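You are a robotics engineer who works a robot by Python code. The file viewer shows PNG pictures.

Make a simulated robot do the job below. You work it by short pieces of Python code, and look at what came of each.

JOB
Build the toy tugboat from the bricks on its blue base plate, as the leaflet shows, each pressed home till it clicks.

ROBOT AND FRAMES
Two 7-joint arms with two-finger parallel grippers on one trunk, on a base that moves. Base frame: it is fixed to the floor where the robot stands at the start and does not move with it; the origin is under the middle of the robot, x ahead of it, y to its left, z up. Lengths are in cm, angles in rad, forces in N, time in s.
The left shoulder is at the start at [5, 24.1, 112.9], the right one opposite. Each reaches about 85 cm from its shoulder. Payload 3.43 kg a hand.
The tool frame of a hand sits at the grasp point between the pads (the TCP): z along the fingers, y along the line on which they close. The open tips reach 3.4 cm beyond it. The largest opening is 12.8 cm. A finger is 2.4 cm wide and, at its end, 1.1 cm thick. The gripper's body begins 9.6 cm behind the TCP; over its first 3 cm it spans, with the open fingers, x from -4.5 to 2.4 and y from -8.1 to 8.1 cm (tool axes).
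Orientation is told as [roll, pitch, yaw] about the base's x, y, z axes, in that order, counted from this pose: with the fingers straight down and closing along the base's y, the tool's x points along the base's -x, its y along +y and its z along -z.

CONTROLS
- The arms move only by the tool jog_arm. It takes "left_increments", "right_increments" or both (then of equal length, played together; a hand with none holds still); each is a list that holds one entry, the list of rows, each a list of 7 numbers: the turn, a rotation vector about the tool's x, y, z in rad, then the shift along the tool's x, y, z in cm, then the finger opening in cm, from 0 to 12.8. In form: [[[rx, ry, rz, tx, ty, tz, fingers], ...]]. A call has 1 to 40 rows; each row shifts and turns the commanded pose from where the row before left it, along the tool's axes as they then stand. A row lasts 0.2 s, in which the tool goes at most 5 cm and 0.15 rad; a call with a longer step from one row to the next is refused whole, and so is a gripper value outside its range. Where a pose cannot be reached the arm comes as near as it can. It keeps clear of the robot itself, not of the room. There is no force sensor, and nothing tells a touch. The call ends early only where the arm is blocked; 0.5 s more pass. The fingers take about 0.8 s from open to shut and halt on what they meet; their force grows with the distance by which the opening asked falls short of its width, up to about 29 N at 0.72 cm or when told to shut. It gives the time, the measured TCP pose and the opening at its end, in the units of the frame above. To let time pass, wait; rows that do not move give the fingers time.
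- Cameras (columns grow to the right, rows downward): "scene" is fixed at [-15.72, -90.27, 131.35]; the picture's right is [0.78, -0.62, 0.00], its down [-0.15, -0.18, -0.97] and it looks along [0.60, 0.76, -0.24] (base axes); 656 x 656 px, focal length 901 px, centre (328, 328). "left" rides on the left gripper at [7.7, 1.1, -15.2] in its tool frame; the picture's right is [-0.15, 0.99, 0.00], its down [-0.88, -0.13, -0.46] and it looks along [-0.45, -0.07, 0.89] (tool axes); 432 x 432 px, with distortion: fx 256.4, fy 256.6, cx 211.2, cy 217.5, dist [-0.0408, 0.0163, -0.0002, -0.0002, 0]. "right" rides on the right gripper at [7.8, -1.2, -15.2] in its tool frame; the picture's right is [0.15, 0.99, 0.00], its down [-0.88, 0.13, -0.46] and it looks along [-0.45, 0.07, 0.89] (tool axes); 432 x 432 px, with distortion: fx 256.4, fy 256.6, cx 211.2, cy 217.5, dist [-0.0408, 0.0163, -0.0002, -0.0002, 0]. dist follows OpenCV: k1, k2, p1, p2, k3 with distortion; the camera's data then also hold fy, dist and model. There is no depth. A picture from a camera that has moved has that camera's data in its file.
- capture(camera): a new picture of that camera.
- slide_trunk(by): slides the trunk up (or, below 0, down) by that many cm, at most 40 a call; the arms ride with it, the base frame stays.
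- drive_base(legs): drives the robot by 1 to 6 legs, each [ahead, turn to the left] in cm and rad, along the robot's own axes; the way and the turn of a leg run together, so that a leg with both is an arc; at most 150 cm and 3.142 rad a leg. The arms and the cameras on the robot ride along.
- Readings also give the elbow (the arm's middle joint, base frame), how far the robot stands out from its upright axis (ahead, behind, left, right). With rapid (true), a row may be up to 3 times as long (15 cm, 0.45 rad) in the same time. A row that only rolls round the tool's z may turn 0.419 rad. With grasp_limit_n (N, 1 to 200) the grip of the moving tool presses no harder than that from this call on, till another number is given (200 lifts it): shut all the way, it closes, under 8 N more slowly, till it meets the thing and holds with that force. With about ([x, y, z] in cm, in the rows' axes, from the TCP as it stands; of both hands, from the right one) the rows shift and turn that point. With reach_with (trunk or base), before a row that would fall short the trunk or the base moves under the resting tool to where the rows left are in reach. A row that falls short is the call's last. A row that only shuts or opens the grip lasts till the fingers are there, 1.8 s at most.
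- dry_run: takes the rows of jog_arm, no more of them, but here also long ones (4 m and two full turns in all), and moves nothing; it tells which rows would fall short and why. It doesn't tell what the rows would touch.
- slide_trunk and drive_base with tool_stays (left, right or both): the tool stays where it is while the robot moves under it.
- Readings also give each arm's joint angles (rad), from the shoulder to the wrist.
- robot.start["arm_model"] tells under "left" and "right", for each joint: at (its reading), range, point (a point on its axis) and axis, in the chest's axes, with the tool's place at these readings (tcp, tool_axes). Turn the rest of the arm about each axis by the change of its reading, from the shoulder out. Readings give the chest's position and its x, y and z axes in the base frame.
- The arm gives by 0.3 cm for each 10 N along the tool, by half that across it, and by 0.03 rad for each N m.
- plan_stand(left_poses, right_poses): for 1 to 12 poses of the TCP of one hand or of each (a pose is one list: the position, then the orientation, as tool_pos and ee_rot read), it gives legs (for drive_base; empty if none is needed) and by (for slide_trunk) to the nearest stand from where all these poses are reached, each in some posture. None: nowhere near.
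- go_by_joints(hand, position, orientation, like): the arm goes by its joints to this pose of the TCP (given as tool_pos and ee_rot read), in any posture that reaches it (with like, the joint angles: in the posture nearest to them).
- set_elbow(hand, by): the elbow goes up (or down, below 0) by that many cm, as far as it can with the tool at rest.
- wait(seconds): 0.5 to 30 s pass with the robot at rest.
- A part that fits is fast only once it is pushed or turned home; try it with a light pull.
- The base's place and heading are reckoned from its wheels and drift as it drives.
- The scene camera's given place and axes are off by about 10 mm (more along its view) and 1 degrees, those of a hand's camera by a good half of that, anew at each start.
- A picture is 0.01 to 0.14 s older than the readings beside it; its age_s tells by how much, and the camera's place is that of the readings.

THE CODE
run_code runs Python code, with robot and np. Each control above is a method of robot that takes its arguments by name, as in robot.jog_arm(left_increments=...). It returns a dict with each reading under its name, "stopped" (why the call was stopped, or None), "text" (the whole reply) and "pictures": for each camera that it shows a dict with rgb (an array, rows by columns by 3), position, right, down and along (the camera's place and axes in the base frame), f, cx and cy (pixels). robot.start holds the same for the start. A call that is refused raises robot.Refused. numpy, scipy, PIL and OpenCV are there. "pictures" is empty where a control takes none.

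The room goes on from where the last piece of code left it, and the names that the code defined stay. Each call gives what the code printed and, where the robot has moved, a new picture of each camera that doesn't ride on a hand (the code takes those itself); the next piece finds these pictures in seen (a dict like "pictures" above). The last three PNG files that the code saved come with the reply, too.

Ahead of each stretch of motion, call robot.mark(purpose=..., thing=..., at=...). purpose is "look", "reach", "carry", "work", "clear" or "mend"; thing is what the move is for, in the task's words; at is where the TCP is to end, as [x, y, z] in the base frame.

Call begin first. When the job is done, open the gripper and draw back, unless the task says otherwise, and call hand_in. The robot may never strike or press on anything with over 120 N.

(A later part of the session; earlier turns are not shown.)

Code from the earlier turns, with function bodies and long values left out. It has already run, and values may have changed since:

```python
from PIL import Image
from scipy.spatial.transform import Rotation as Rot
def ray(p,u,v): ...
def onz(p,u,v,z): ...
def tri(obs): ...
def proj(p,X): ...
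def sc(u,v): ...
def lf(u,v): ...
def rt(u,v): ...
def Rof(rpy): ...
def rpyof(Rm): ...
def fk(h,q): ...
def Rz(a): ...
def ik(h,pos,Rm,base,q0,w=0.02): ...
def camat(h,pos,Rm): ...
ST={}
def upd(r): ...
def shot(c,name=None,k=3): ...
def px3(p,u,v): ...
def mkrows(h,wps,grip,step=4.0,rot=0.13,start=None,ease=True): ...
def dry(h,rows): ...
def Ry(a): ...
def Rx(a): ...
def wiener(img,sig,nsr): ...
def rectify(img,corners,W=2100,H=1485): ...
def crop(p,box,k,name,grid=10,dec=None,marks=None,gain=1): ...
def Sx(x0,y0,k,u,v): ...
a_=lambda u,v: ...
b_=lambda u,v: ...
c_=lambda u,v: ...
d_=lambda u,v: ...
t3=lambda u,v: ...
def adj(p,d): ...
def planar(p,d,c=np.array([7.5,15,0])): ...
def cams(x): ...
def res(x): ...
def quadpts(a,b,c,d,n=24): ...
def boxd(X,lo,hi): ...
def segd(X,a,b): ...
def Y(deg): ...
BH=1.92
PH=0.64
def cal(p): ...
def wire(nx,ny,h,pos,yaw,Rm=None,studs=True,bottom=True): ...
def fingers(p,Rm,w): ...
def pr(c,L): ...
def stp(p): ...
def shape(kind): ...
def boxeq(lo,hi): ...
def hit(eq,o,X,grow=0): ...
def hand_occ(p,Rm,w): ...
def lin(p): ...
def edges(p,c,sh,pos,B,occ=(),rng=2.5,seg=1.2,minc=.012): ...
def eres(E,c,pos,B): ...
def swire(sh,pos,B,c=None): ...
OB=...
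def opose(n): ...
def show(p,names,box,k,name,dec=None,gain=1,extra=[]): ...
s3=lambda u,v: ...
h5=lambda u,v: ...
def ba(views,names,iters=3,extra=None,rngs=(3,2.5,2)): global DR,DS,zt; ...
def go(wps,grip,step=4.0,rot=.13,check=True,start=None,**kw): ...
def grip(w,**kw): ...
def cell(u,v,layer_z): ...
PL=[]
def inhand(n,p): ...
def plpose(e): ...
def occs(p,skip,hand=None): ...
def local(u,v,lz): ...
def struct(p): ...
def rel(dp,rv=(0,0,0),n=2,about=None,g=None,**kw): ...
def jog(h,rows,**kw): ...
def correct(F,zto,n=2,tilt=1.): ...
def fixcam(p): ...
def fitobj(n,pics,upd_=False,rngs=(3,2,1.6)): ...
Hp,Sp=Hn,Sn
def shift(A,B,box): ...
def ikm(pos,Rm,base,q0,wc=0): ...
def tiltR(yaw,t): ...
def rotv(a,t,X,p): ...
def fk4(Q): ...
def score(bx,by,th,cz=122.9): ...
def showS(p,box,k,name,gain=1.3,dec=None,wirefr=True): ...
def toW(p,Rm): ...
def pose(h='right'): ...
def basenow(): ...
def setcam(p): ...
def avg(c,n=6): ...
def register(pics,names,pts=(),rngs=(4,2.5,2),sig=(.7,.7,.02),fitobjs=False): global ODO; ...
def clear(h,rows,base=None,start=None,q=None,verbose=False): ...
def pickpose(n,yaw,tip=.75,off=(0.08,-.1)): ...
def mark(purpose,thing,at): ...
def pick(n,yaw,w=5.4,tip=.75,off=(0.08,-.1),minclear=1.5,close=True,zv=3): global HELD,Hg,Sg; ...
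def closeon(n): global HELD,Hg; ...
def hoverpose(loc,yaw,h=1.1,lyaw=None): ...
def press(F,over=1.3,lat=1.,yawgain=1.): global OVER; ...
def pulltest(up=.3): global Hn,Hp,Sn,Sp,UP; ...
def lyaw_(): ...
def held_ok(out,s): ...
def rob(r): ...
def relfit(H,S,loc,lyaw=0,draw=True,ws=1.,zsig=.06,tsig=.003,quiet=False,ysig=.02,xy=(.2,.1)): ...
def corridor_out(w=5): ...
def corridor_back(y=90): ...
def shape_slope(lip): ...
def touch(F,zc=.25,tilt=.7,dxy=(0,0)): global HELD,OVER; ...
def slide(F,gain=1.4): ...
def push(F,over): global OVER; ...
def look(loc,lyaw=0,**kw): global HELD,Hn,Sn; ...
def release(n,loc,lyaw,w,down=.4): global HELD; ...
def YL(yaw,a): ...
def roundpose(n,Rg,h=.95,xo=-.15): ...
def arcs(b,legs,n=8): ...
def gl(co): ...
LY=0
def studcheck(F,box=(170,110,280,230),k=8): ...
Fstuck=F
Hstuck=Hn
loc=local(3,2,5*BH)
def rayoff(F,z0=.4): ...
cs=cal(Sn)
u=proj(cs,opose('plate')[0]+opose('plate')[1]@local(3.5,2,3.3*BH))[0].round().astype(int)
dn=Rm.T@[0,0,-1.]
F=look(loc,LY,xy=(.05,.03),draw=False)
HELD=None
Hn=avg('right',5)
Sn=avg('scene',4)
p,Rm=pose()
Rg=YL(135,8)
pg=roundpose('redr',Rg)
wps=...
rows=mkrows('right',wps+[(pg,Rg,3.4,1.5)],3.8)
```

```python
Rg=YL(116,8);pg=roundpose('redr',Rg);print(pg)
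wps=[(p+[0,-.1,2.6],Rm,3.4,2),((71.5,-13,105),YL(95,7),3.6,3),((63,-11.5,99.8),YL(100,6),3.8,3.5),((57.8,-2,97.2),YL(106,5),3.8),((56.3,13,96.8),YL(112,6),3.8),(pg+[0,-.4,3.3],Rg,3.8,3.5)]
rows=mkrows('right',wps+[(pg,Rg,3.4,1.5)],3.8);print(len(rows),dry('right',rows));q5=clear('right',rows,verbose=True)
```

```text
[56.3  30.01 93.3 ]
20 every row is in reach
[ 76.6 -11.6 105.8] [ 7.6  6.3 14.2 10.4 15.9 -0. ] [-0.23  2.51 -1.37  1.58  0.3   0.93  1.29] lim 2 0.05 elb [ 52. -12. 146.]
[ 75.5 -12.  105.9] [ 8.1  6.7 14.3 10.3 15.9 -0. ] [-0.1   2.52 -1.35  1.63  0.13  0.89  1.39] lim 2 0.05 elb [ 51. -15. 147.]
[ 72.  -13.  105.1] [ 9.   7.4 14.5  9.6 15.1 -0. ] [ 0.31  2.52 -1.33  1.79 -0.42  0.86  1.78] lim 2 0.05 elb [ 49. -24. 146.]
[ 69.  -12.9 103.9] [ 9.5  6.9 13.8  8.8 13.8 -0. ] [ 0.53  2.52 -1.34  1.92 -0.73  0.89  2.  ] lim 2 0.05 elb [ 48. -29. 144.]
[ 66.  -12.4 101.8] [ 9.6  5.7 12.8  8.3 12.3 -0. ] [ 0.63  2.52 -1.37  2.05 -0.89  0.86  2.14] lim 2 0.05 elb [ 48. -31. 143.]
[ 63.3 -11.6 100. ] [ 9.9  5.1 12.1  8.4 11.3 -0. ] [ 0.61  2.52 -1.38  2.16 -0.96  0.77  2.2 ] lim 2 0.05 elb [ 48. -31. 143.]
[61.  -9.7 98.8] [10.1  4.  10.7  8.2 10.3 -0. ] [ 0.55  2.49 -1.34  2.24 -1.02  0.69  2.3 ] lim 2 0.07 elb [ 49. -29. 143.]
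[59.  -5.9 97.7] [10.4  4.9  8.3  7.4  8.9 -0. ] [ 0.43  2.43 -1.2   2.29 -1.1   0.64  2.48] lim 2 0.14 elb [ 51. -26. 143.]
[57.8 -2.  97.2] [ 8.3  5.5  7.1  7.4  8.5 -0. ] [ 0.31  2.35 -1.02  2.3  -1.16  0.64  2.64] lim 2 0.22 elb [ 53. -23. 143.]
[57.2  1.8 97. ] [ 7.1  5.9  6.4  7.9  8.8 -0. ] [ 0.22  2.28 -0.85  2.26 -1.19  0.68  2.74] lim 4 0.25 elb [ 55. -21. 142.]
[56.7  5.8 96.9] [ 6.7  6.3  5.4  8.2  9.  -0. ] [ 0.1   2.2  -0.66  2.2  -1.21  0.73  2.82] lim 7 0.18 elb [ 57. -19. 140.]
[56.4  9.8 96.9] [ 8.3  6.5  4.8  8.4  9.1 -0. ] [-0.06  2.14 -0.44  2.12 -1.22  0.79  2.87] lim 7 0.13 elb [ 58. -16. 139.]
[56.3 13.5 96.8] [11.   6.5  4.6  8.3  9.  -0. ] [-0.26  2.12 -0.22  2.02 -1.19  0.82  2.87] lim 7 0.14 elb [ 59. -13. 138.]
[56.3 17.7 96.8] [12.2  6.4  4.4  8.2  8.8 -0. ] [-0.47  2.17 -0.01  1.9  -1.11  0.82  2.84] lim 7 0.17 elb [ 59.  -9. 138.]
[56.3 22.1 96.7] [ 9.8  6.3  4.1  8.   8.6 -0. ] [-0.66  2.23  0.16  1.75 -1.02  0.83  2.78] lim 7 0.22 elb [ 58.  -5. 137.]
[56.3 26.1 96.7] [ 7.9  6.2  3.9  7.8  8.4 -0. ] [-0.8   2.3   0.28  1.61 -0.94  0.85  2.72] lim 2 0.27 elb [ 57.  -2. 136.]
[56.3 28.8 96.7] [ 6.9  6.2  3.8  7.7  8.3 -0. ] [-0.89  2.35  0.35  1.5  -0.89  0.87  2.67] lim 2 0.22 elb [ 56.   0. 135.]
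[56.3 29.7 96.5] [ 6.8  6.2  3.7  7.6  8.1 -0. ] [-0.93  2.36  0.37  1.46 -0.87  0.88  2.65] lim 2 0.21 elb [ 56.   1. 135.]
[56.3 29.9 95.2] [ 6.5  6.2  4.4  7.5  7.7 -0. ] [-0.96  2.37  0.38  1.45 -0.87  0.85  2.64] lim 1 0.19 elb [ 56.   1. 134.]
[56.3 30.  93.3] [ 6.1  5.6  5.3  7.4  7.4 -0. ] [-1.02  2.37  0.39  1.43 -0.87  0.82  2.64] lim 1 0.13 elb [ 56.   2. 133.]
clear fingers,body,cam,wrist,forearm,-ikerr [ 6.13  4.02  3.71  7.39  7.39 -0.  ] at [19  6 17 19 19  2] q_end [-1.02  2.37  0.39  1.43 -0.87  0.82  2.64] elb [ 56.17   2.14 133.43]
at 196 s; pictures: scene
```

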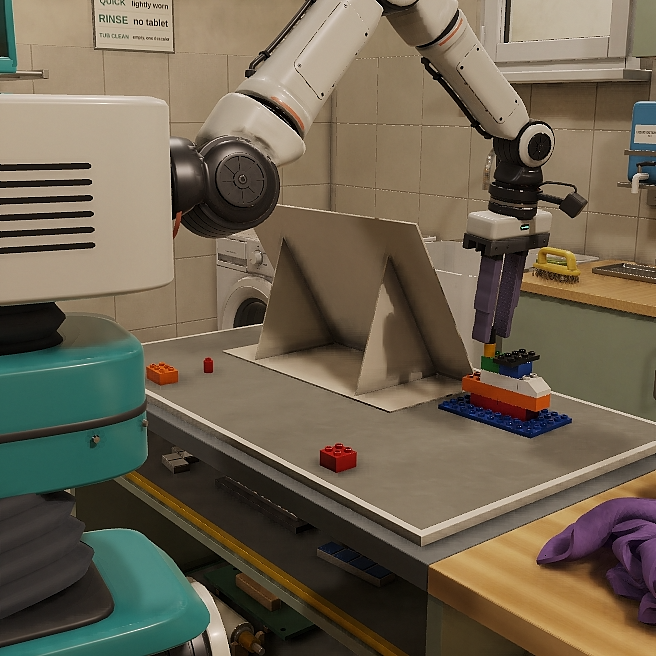

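```python
def boatpts():
    out=[]
    for e in PL:
        pos,B=plpose(e);sh=e[0];v=sh['v']
        for i,j,_ in sh['E']: out+=[pos+B@(v[i]+(v[j]-v[i])*t) for t in np.linspace(0,1,7)]
        for s_ in sh['st']: out+=[pos+B@np.array([s_[0]+.48*np.cos(a),s_[1]+.48*np.sin(a),sh['h']+.5]) for a in np.arange(8)*np.pi/4]
    return np.array(out)
def boatclear(rows,held=False):
    Bp=boatpts();p,Rm=pose();o=[];g=ST['right_grip_width']
    for r in rows:
        for k in range(4):
            p=p+Rm@np.array(r[3:6])/4;Rm=Rm@Rot.from_rotvec(np.array(r[:3])/4).as_matrix();w=max(min(g,r[6]),1.4)/2;w2=max(g,r[6])/2
            X=(Bp-p)@Rm;o.append(min(boxd(X,(-1.2,w,-9.6),(1.2,w2+1.1,3.4)),boxd(X,(-1.2,-w2-1.1,-9.6),(1.2,-w,3.4)),boxd(X,(-.9,-.9,2),(.9,.9,4.45)) if held else 99))
        g=r[6] if r[6]>0 else g
    print('boat clearance by row',np.array(o).reshape(-1,4).min(1).round(1))
wps=[(p+[0,-1.6,2.8],Rm,3.4,1.6),((71.5,-14.6,105.4),YL(95,7),3.6,3),((63,-12,99.8),YL(100,6),3.8,3.5),((57.8,-2,97.2),YL(107,5),3.8),((56.3,13,96.8),YL(113,6),3.8),(pg+[0,-.4,3.3],Rg,3.8,3.5)]
rows=mkrows('right',wps,3.8);print(len(rows),dry('right',rows));q5=clear('right',rows);boatclear(rows)
```

```text
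19 every row is in reach
clear fingers,body,cam,wrist,forearm,-ikerr [ 6.67  4.17  3.67  7.39  5.66 -0.  ] at [11  7 18  9 15 13] q_end [ 0.88  0.9  -0.59  1.46 -1.99  1.76  2.77] elb [ 57.9   -2.17 111.41]
boat clearance by row [ 0.8  1.4  1.4  1.3  2.8  3.9  6.   8.5 11.1 13.8 15.7 17.9 20.6 23.5 26.4 29.3 32.2 35.1 38. ]
at 196 s; pictures: scene
```

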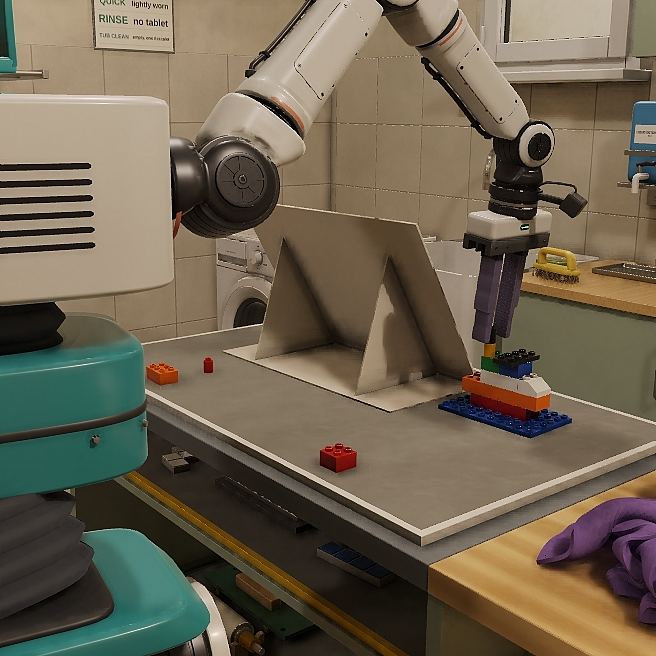

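```python
def OUT(a,Rq): return Rot.from_rotvec([0,np.radians(a),0]).as_matrix()@Rq   # top of the hand toward +x
wps=[(p+[0,-1.8,1.6],Rm,3.4,1.6),((75,-15,105),OUT(2,YL(93,6)),3.5,2),((69.5,-14.5,102.5),OUT(7,YL(96,3)),3.6,3),((62,-11.5,98),OUT(8,YL(101,2)),3.8,3.5),((57.3,-2,96.8),OUT(3,YL(108,3)),3.8),((56.2,13,96.7),YL(114,5),3.8),(pg+[0,-.4,3.3],Rg,3.8,3.5)]
rows=mkrows('right',wps,3.8);print(len(rows),dry('right',rows));q5=clear('right',rows,verbose=True);boatclear(rows)
```

```text
19 every row is in reach
[ 76.6 -12.6 104.8] [ 8.7  7.3 15.  10.9 15.9 -0. ] [-0.22  2.49 -1.39  1.59  0.3   0.91  1.27] lim 2 0.08 elb [ 52. -12. 146.]
[ 76.3 -14.1 105.1] [10.2  8.7 16.3 12.  16.9 -0. ] [-0.2   2.48 -1.42  1.58  0.29  0.93  1.25] lim 2 0.08 elb [ 52. -13. 146.]
[ 74.5 -15.  104.9] [11.   9.3 16.5 12.  16.8 -0. ] [-0.2   2.51 -1.44  1.63  0.27  0.94  1.24] lim 2 0.06 elb [ 52. -13. 146.]
[ 71.9 -14.8 103.8] [11.1  8.7 15.6 10.5 15.  -0. ] [-0.12  2.52 -1.4   1.71  0.11  0.9   1.34] lim 2 0.05 elb [ 51. -14. 147.]
[ 69.  -14.4 102.2] [10.8  7.8 14.6  9.1 13.  -0. ] [-0.03  2.52 -1.37  1.81 -0.06  0.84  1.46] lim 2 0.05 elb [ 51. -16. 147.]
[ 66.1 -13.6 100.4] [10.2  6.3 13.2  8.1 10.9 -0. ] [ 0.04  2.52 -1.35  1.93 -0.19  0.75  1.56] lim 2 0.05 elb [ 51. -18. 147.]
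[ 63.2 -12.3  98.6] [10.1  4.9 11.8  7.4  9.  -0. ] [ 0.03  2.52 -1.32  2.04 -0.22  0.65  1.6 ] lim 2 0.05 elb [ 51. -18. 147.]
[ 61.  -10.5  97.7] [10.2  3.7  9.9  6.8  7.9 -0. ] [ 0.05  2.52 -1.26  2.14 -0.34  0.57  1.73] lim 2 0.05 elb [ 51. -18. 147.]
[58.9 -7.  97.1] [10.5  4.8  7.6  6.3  7.2 -0. ] [ 0.03  2.52 -1.13  2.23 -0.47  0.49  1.92] lim 2 0.05 elb [ 51. -17. 147.]
[57.5 -3.  96.8] [ 9.3  5.6  6.5  6.8  7.5 -0. ] [-0.05  2.52 -0.97  2.26 -0.56  0.43  2.09] lim 2 0.05 elb [ 51. -15. 147.]
[57.   0.8 96.8] [ 7.7  5.9  6.   7.5  8.1 -0. ] [-0.14  2.52 -0.81  2.24 -0.58  0.42  2.2 ] lim 2 0.05 elb [ 51. -13. 147.]
[56.6  4.7 96.7] [ 6.9  6.3  5.1  7.9  8.6 -0. ] [-0.24  2.52 -0.65  2.2  -0.59  0.43  2.29] lim 2 0.05 elb [ 52. -10. 146.]
[56.3  8.7 96.7] [ 7.9  6.5  4.5  8.3  9.  -0. ] [-0.33  2.52 -0.51  2.13 -0.6   0.46  2.36] lim 2 0.05 elb [ 52.  -8. 146.]
[56.2 12.5 96.7] [10.3  6.6  4.5  8.5  9.2 -0. ] [-0.42  2.52 -0.38  2.04 -0.61  0.49  2.42] lim 2 0.05 elb [ 52.  -6. 145.]
[56.2 16.1 96.7] [12.4  6.6  4.3  8.3  9.  -0. ] [-0.5   2.52 -0.27  1.94 -0.58  0.54  2.44] lim 2 0.05 elb [ 52.  -4. 144.]
[56.2 19.7 96.7] [11.5  6.5  4.1  8.2  8.8 -0. ] [-0.59  2.52 -0.16  1.83 -0.56  0.59  2.45] lim 2 0.05 elb [ 53.  -2. 143.]
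[56.2 23.1 96.6] [ 9.3  6.4  4.   8.   8.6 -0. ] [-0.68  2.52 -0.06  1.72 -0.56  0.64  2.46] lim 2 0.05 elb [ 53.  -0. 141.]
[56.2 26.4 96.6] [ 7.8  6.3  3.8  7.8  8.4 -0. ] [-0.77  2.52  0.04  1.6  -0.56  0.7   2.47] lim 2 0.05 elb [ 53.   1. 140.]
[56.3 29.6 96.6] [ 6.8  6.2  3.7  7.6  8.1 -0. ] [-0.87  2.52  0.15  1.46 -0.57  0.77  2.47] lim 2 0.05 elb [ 53.   3. 138.]
clear fingers,body,cam,wrist,forearm,-ikerr [ 6.76  3.72  3.67  6.3   7.21 -0.  ] at [18  7 18  8  8  3] q_end [-0.87  2.52  0.15  1.46 -0.57  0.77  2.47] elb [ 53.18   2.96 137.91]
boat clearance by row [ 0.8  1.   1.3  1.5  1.6  3.4  6.   8.4 11.  14.2 16.  18.  20.5 23.4 26.3 29.2 32.2 35.1 38. ]
at 196 s; pictures: scene
```

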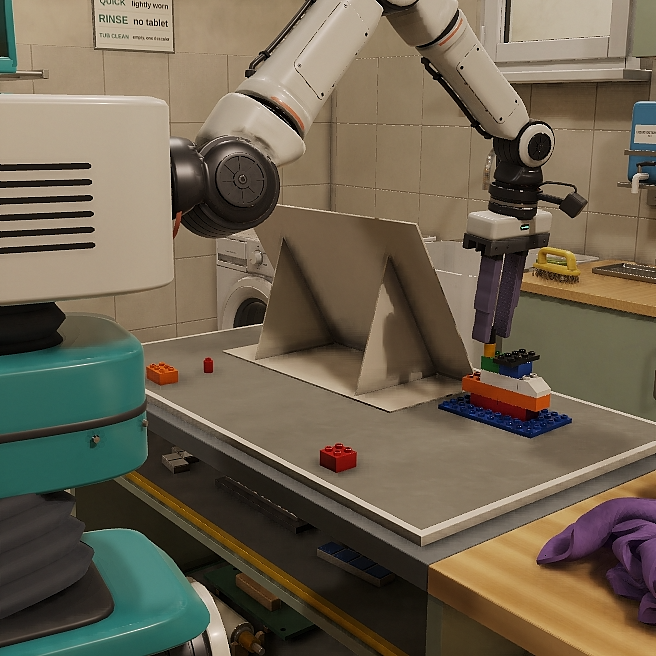

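```python
mark('reach','red round brick',pg)
go(wps,3.8)
Ha=avg('right',4);Sn=avg('scene',3);fitobj('plate',[Sn],True)
show(Ha,['redr','or23'],(60,80,420,320),3,'a');showS(Sn,(430,310,590,450),6,'b')
```

```text
t 200.6 [56.09, 29.03, 96.91] [0.002, -0.139, 2.02] grip 3.76 elb [54.33, 1.32, 137.26] q [-0.867, 2.461, 0.225, 1.473, -0.689, 0.808, 2.548]
   err [-0.35 -0.03  0.31] [-1.  2.  4.] mrad
plate [ 77.39 -13.32] 2.49 [(41, 0.17)]
at 201 s; pictures: scene, a.png, b.png
```

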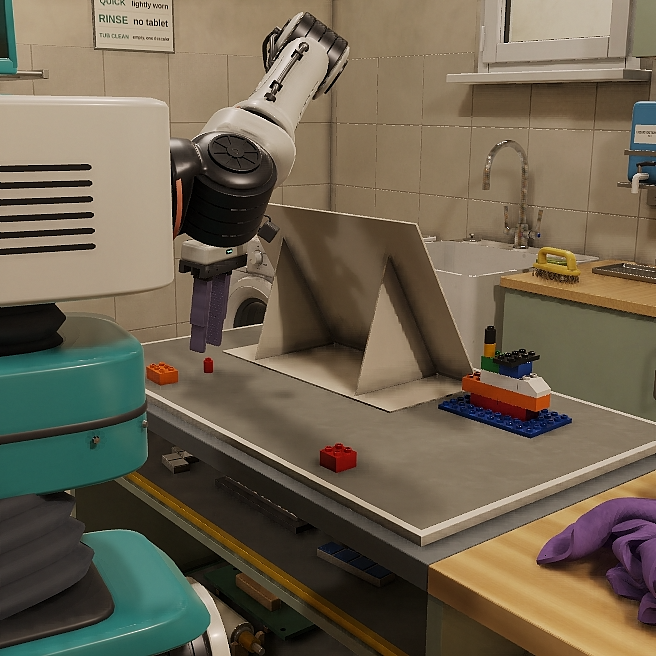

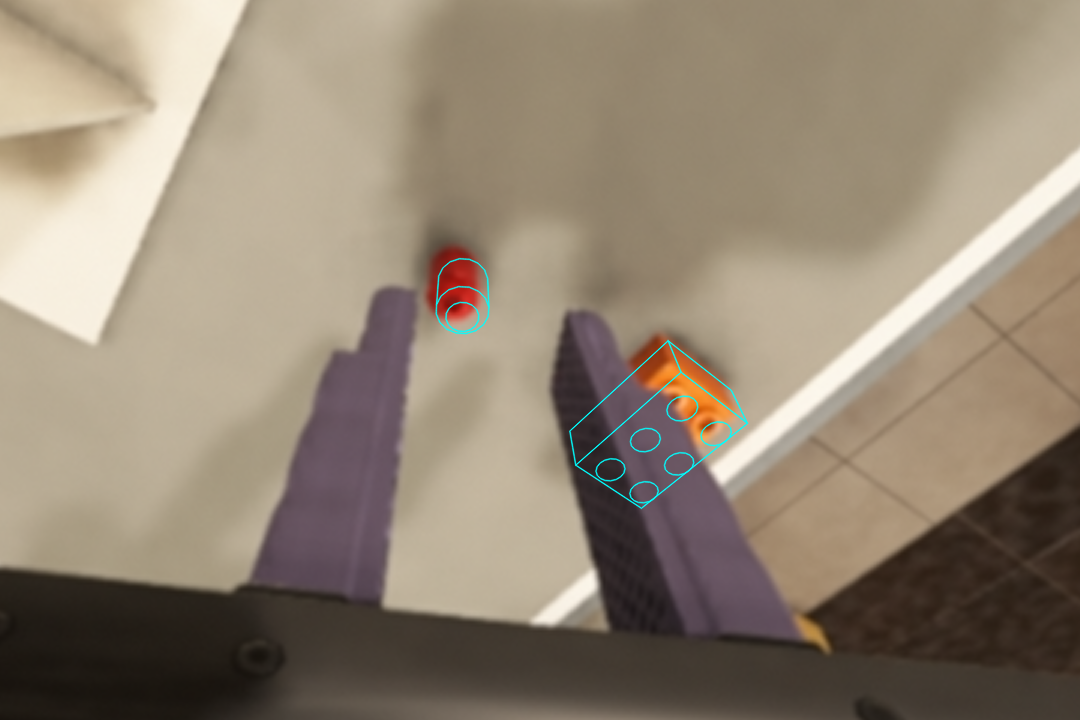

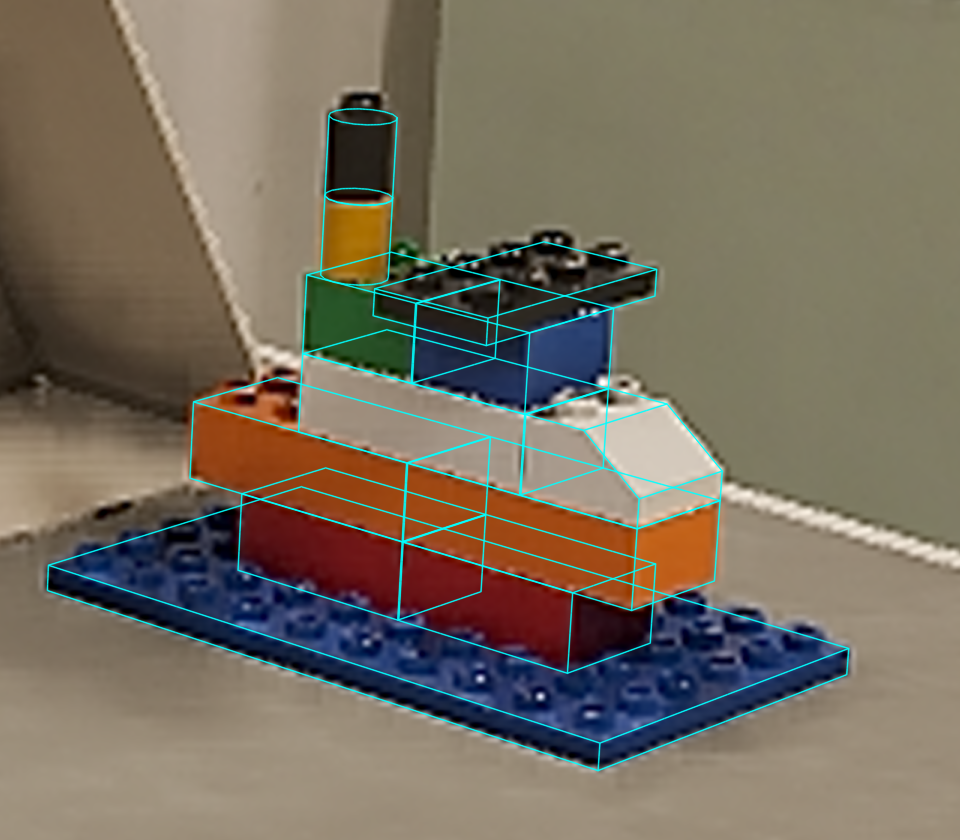

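```python
fitobj('redr',[Ha],True,rngs=(5,3,2,1.6))
show(Ha,['redr'],(170,135,280,245),6,'b')
pg=roundpose('redr',Rg,h=.95,xo=-.1);print(pg,pose()[0])
mark('reach','red round brick',pg)
go([(pg,Rg,3.4,1.5)],3.4)
Hg=avg('right',6);Sg=avg('scene',4);fitobj('redr',[Hg],True,rngs=(4,3,2,1.6))
pp,Rm=stp(Hg);print(Rm.T@(opose('redr')[0]-pp))
show(Hg,['redr'],(170,135,280,245),8,'a',gain=1.2)
```

```text
redr [56.59 30.45] 5.46 [(18, 0.19)]
[56.75 29.89 93.31] [55.95 29.58 96.91]
t 202.1 [57.05, 29.36, 93.22] [-0.004, -0.143, 2.015] grip 3.43 elb [54.59, 3.0, 134.8] q [-0.979, 2.459, 0.241, 1.414, -0.679, 0.749, 2.517]
   err [ 0.15  0.03 -0.09] [ 5. -2. -2.] mrad
redr [56.62 30.38] 7.75 [(22, 0.35)]
[0.1  0.09 4.24]
at 202 s; pictures: scene, b.png, a.png
```

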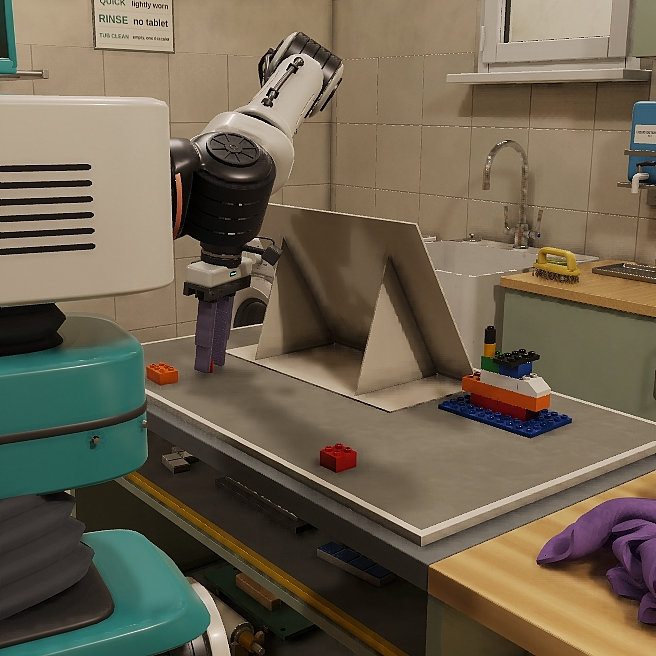

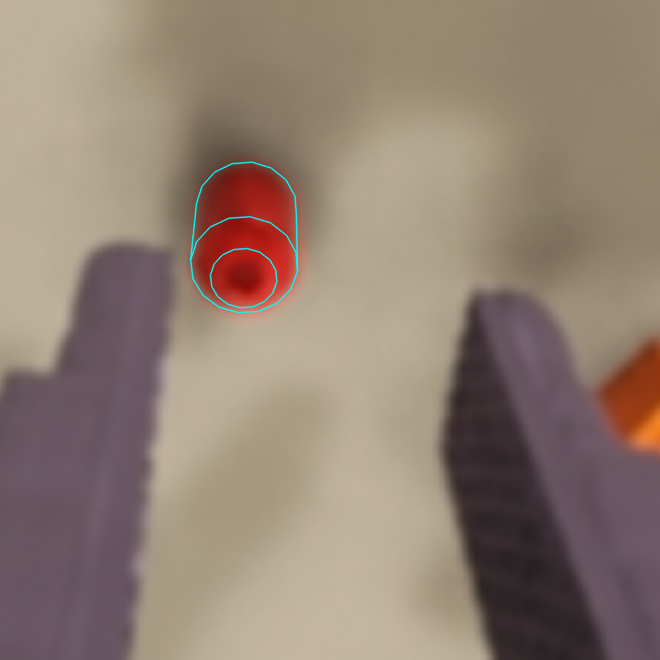

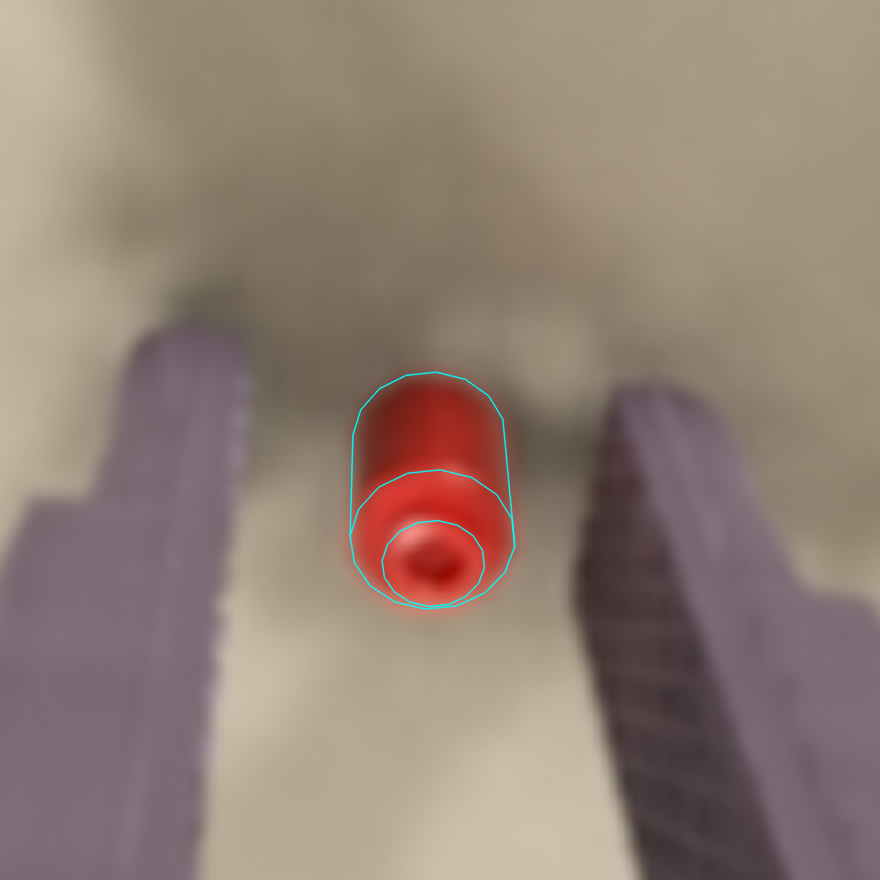

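```python
mark('reach','red round brick',pose()[0])
closeon('redr')
Hc=avg('right',6);pp,Rm=stp(Hc)
crop(Hc,(170,135,280,245),8,'g',gain=1.3,marks=swire(HELD[0],pp+Rm@HELD[1],Rm@HELD[2],cal(Hc)))
P0,B0=opose('plate');loc=local(6,4,4*BH+PH);BIAS=np.array([-.18,-.07,.13])
p,Rm=pose();Rh=Rz(np.radians(92.5-116))@Rm;ph=P0+B0@(loc+[0,-.055,0])+[0,0,1.4]-Rh@HELD[1]-BIAS;print(ph)
wps=[(p+[0,-.4,2.5],Rm,0,2),((56.3,13,96.7),YL(114,5),0),((57.3,-2,96.8),OUT(3,YL(108,3)),0),((62,-11.5,98),OUT(8,YL(101,2)),0,3.5),((69,-16,102.8),OUT(7,YL(96,3)),0,3),((75,-17,104.8),OUT(2,YL(93,6)),0,2.5),(ph+[-.6,0,.6],Rh,0,2.5),(ph,Rh,0,1.5)]
rows=mkrows('right',wps,0);print(len(rows),dry('right',rows));clear('right',rows,verbose=True);boatclear(rows,True)
```

```text
redr [56.62 30.37] 4.54 [(24, 0.35)]
in hand before closing [0.11 0.09 4.24]
t 202.9 [57.13, 29.45, 93.35] [-0.004, -0.143, 2.015] grip 1.44 elb [54.46, 2.83, 134.99] q [-0.977, 2.457, 0.239, 1.414, -0.679, 0.749, 2.515]
[ 79.98 -16.1  103.44]
21 every row is in reach
[57.  29.8 95.6] [ 6.1  5.7  3.7  6.9  7.2 -0. ] [-0.91  2.46  0.23  1.44 -0.68  0.78  2.52] lim 2 0.11 elb [ 55.   2. 136.]
[56.9 28.6 96.1] [ 6.5  6.   3.5  7.1  7.5 -0. ] [-0.86  2.45  0.19  1.49 -0.69  0.78  2.54] lim 2 0.12 elb [ 55.   2. 137.]
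[56.7 25.1 96.4] [ 8.1  6.1  3.6  7.4  8.  -0. ] [-0.75  2.42  0.1   1.63 -0.74  0.74  2.58] lim 2 0.15 elb [ 55.  -1. 139.]
[56.5 20.4 96.6] [11.   6.3  3.9  7.9  8.5 -0. ] [-0.6   2.39 -0.05  1.8  -0.79  0.68  2.61] lim 2 0.17 elb [ 55.  -4. 141.]
[56.3 15.5 96.7] [12.5  6.5  4.2  8.3  8.9 -0. ] [-0.45  2.39 -0.22  1.95 -0.83  0.62  2.62] lim 2 0.18 elb [ 55.  -7. 142.]
[56.3 11.4 96.7] [ 9.6  6.5  4.4  8.3  9.  -0. ] [-0.33  2.39 -0.37  2.06 -0.85  0.58  2.61] lim 2 0.17 elb [ 54.  -9. 143.]
[56.5  7.4 96.7] [ 7.5  6.4  4.4  8.1  8.8 -0. ] [-0.21  2.4  -0.53  2.15 -0.86  0.54  2.57] lim 2 0.17 elb [ 54. -12. 144.]
[56.7  3.4 96.8] [ 7.3  6.1  5.4  7.8  8.4 -0. ] [-0.09  2.41 -0.7   2.21 -0.86  0.52  2.5 ] lim 2 0.16 elb [ 53. -15. 145.]
[57.1 -0.4 96.8] [ 8.3  5.8  6.2  7.3  8.  -0. ] [ 0.02  2.42 -0.86  2.25 -0.86  0.52  2.42] lim 2 0.14 elb [ 53. -17. 145.]
[57.7 -3.8 96.9] [10.   5.5  6.5  6.6  7.4 -0. ] [ 0.12  2.43 -1.02  2.26 -0.84  0.54  2.32] lim 2 0.13 elb [ 52. -20. 145.]
[59.1 -7.2 97.2] [10.7  4.6  7.6  6.2  7.2 -0. ] [ 0.24  2.44 -1.17  2.22 -0.8   0.61  2.2 ] lim 2 0.12 elb [ 51. -22. 145.]
[ 60.9 -10.1  97.6] [10.3  3.6  9.6  6.6  7.7 -0. ] [ 0.32  2.45 -1.28  2.14 -0.75  0.7   2.09] lim 2 0.12 elb [ 51. -24. 145.]
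[ 62.7 -12.2  98.3] [10.4  4.7 11.7  7.4  8.9 -0. ] [ 0.38  2.45 -1.34  2.06 -0.72  0.77  2.02] lim 2 0.12 elb [ 51. -26. 144.]
[ 64.8 -13.9  99.8] [10.9  6.5 13.4  8.6 10.8 -0. ] [ 0.42  2.47 -1.38  1.99 -0.69  0.85  1.96] lim 2 0.1 elb [ 50. -27. 144.]
[ 67.  -15.2 101.5] [11.7  8.2 15.1  9.7 13.  -0. ] [ 0.45  2.48 -1.39  1.9  -0.65  0.93  1.91] lim 2 0.09 elb [ 50. -27. 144.]
[ 69.2 -16.1 102.9] [12.5  9.5 16.4 10.9 14.7 -0. ] [ 0.46  2.46 -1.39  1.8  -0.63  0.99  1.88] lim 2 0.1 elb [ 50. -28. 144.]
[ 71.4 -16.6 103.9] [12.9 10.5 17.4 12.2 16.4 -0. ] [ 0.48  2.45 -1.39  1.73 -0.62  1.02  1.86] lim 2 0.11 elb [ 50. -28. 143.]
[ 73.7 -16.9 104.7] [13.  11.2 18.2 13.4 17.9 -0. ] [ 0.5   2.43 -1.4   1.65 -0.61  1.03  1.84] lim 2 0.13 elb [ 50. -28. 143.]
[ 76.1 -16.9 104.7] [13.  11.4 18.8 14.3 18.7 -0. ] [ 0.51  2.39 -1.39  1.56 -0.6   1.04  1.83] lim 2 0.18 elb [ 51. -28. 142.]
[ 78.7 -16.2 104.3] [12.4 11.  19.  14.8 19.1 -0. ] [ 0.51  2.32 -1.38  1.46 -0.6   1.05  1.81] lim 2 0.24 elb [ 53. -28. 140.]
[ 80.  -16.1 103.4] [12.3 11.1 19.2 15.2 19.2 -0. ] [ 0.52  2.28 -1.39  1.41 -0.59  1.05  1.8 ] lim 2 0.29 elb [ 54. -27. 139.]
clear fingers,body,cam,wrist,forearm,-ikerr [ 6.07  3.57  3.5   6.23  7.15 -0.  ] at [ 0 11  1 10 10  3] q_end [ 0.52  2.28 -1.39  1.41 -0.59  1.05  1.8 ] elb [ 53.87 -27.36 139.36]
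boat clearance by row [39.8 38.9 36.  32.1 28.2 25.1 22.2 19.7 17.8 16.4 14.3 11.7  9.8  8.   6.2  4.3  3.   2.1  2.   1.6  0.7]
at 203 s; pictures: scene, g.png
```

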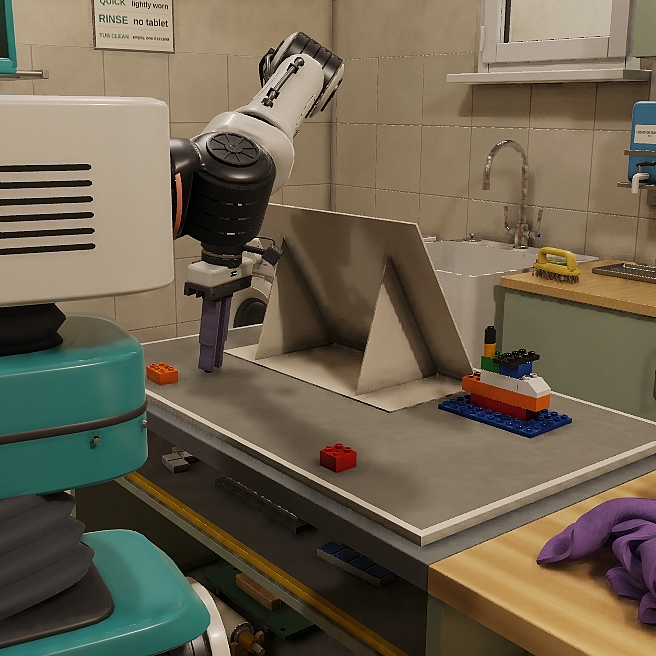

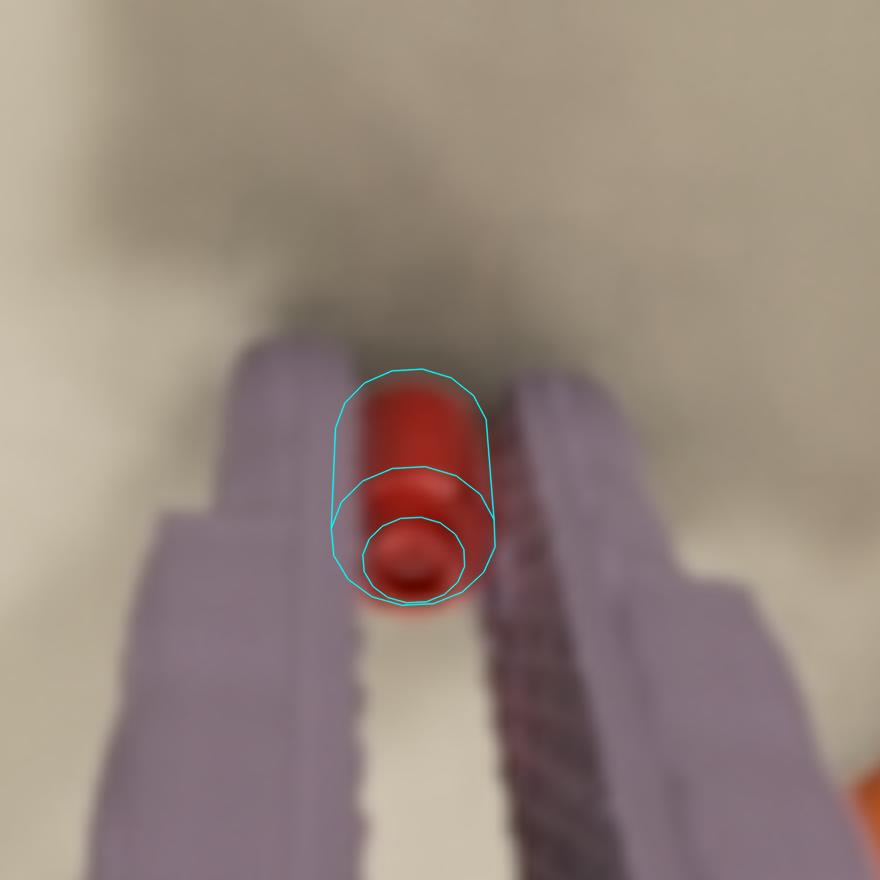

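```python
mark('carry','red round brick',ph)
go(wps,0)
F=look(loc,LY,xy=(.12,.03));studcheck(F,box=(180,130,300,260),k=7)
```

```text
t 207.6 [79.82, -16.75, 103.32] [-0.001, -0.144, 1.605] grip 1.44 elb [53.83, -28.39, 138.65] q [0.557, 2.258, -1.393, 1.391, -0.635, 1.068, 1.815]
   err [ 0.06  0.09 -0.12] [1. 3. 1.] mrad
plate [ 77.39 -13.32] 2.48 [(41, 0.17)]
offset [0.201 0.07  1.016] rot deg [-0.    0.21  0.  ] | cam [-0.093 -0.097 -0.09 ] [0.2 0.8 5.1] inhand d [-0.116 -0.009  0.029] [-0.2  0.4  1.6] bias [0.06 0.01]
   edges [(25, 0.23), (0, None), (6, 0.61), (10, 0.5), (0, None), (5, 0.76), (15, 0.61), (0, None), (9, 0.69), (12, 0.49), (0, None), (0, None)] held 14 0.41 scene 6 0.21
at 208 s; pictures: scene, fit.png, a.png
```

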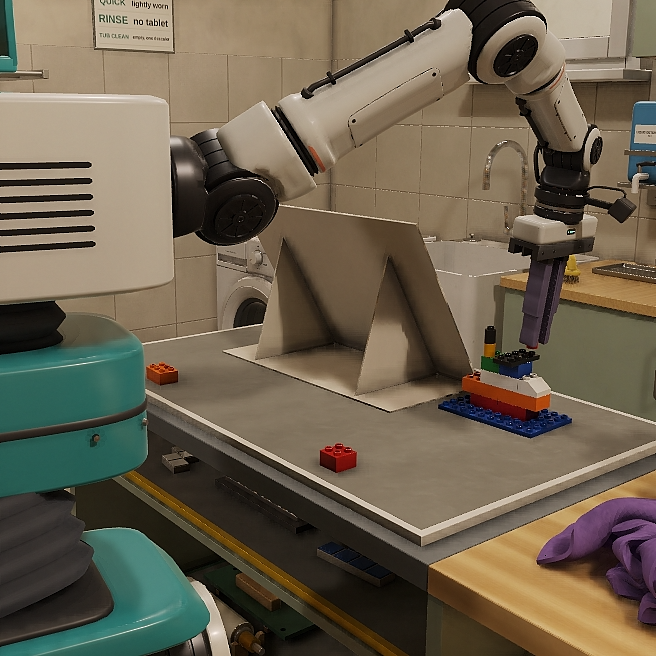

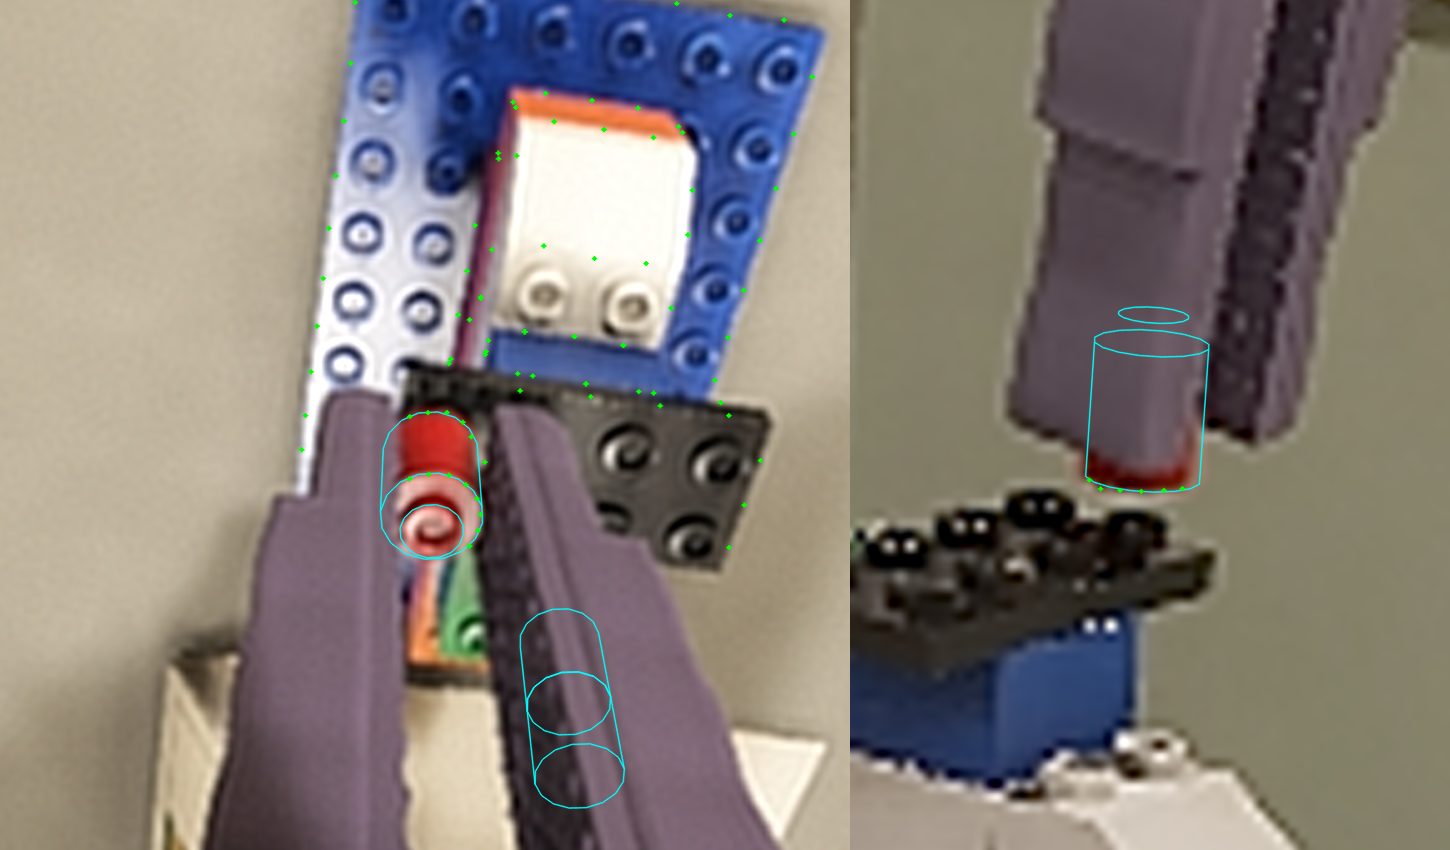

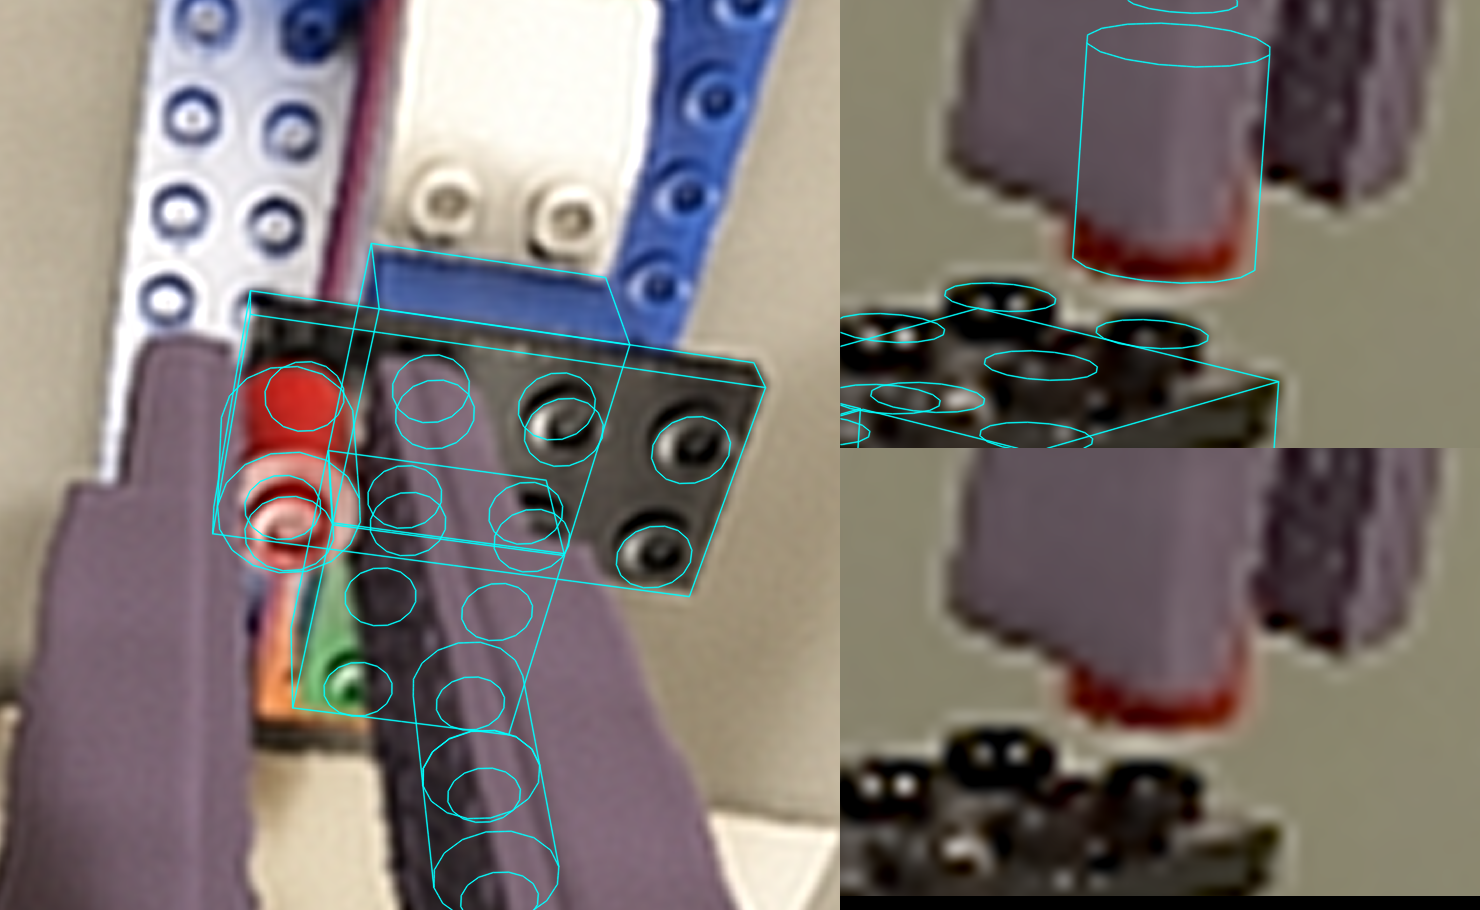

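```python
Hr8=avg('right',10);Hn=Hr8
def zoom(H,box=(205,172,239,218),k=20,ch=None,marks=[]):
    a=np.array(H['rgb'],float)
    g=a@[.299,.587,.114] if ch is None else a[...,ch]
    sub=g[box[1]:box[3],box[0]:box[2]];lo,hi=np.percentile(sub,[1,99.5])
    H2=dict(H,rgb=np.repeat(np.clip((g-lo)/(hi-lo)*255,0,255)[...,None],3,2));H2.pop('lin',None)
    return crop(H2,box,k,None,marks=marks)
ma=swire(Fstuck['held'][0],Fstuck['bp'],Fstuck['bB'],Fstuck['c']);mr=swire(F['held'][0],F['bp'],F['bB'],F['c'])
Image.fromarray(np.hstack([zoom(Hstuck,marks=ma),zoom(Hn,marks=mr)])).save('a.png')
Image.fromarray(np.hstack([zoom(Hstuck),zoom(Hn)])).save('b.png')
print(Fstuck['held'][1],F['held'][1])
for H_ in (Hstuck,Hn):
    g=np.array(H_['rgb'],float)
    print((g[176:216,221:223]@[.299,.587,.114]).mean(1).round().astype(int).tolist())
    print(g[176:216,221:223,0].mean(1).round().astype(int).tolist())
```

```text
[ 0.06 -0.09  4.44] [-0.   -0.11  4.27]
[52, 47, 45, 45, 54, 75, 96, 105, 107, 109, 110, 109, 109, 109, 109, 109, 119, 146, 170, 176, 166, 143, 121, 127, 159, 183, 183, 173, 168, 154, 123, 117, 148, 164, 153, 126, 108, 111, 148, 195]
[28, 22, 21, 27, 50, 92, 132, 154, 161, 166, 168, 166, 166, 166, 165, 164, 172, 196, 215, 219, 211, 192, 173, 180, 208, 226, 224, 213, 210, 198, 170, 167, 198, 209, 188, 150, 124, 124, 161, 208]
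[43, 42, 41, 35, 25, 28, 51, 73, 85, 88, 89, 89, 88, 87, 86, 84, 81, 83, 103, 137, 159, 156, 127, 89, 71, 107, 152, 173, 165, 154, 141, 109, 76, 92, 123, 135, 152, 163, 164, 164]
[46, 46, 44, 38, 35, 56, 104, 155, 187, 200, 204, 202, 200, 197, 195, 191, 186, 182, 190, 210, 219, 211, 188, 160, 148, 180, 213, 222, 208, 196, 186, 160, 135, 156, 186, 190, 196, 196, 195, 194]
at 208 s; pictures: a.png, b.png
```

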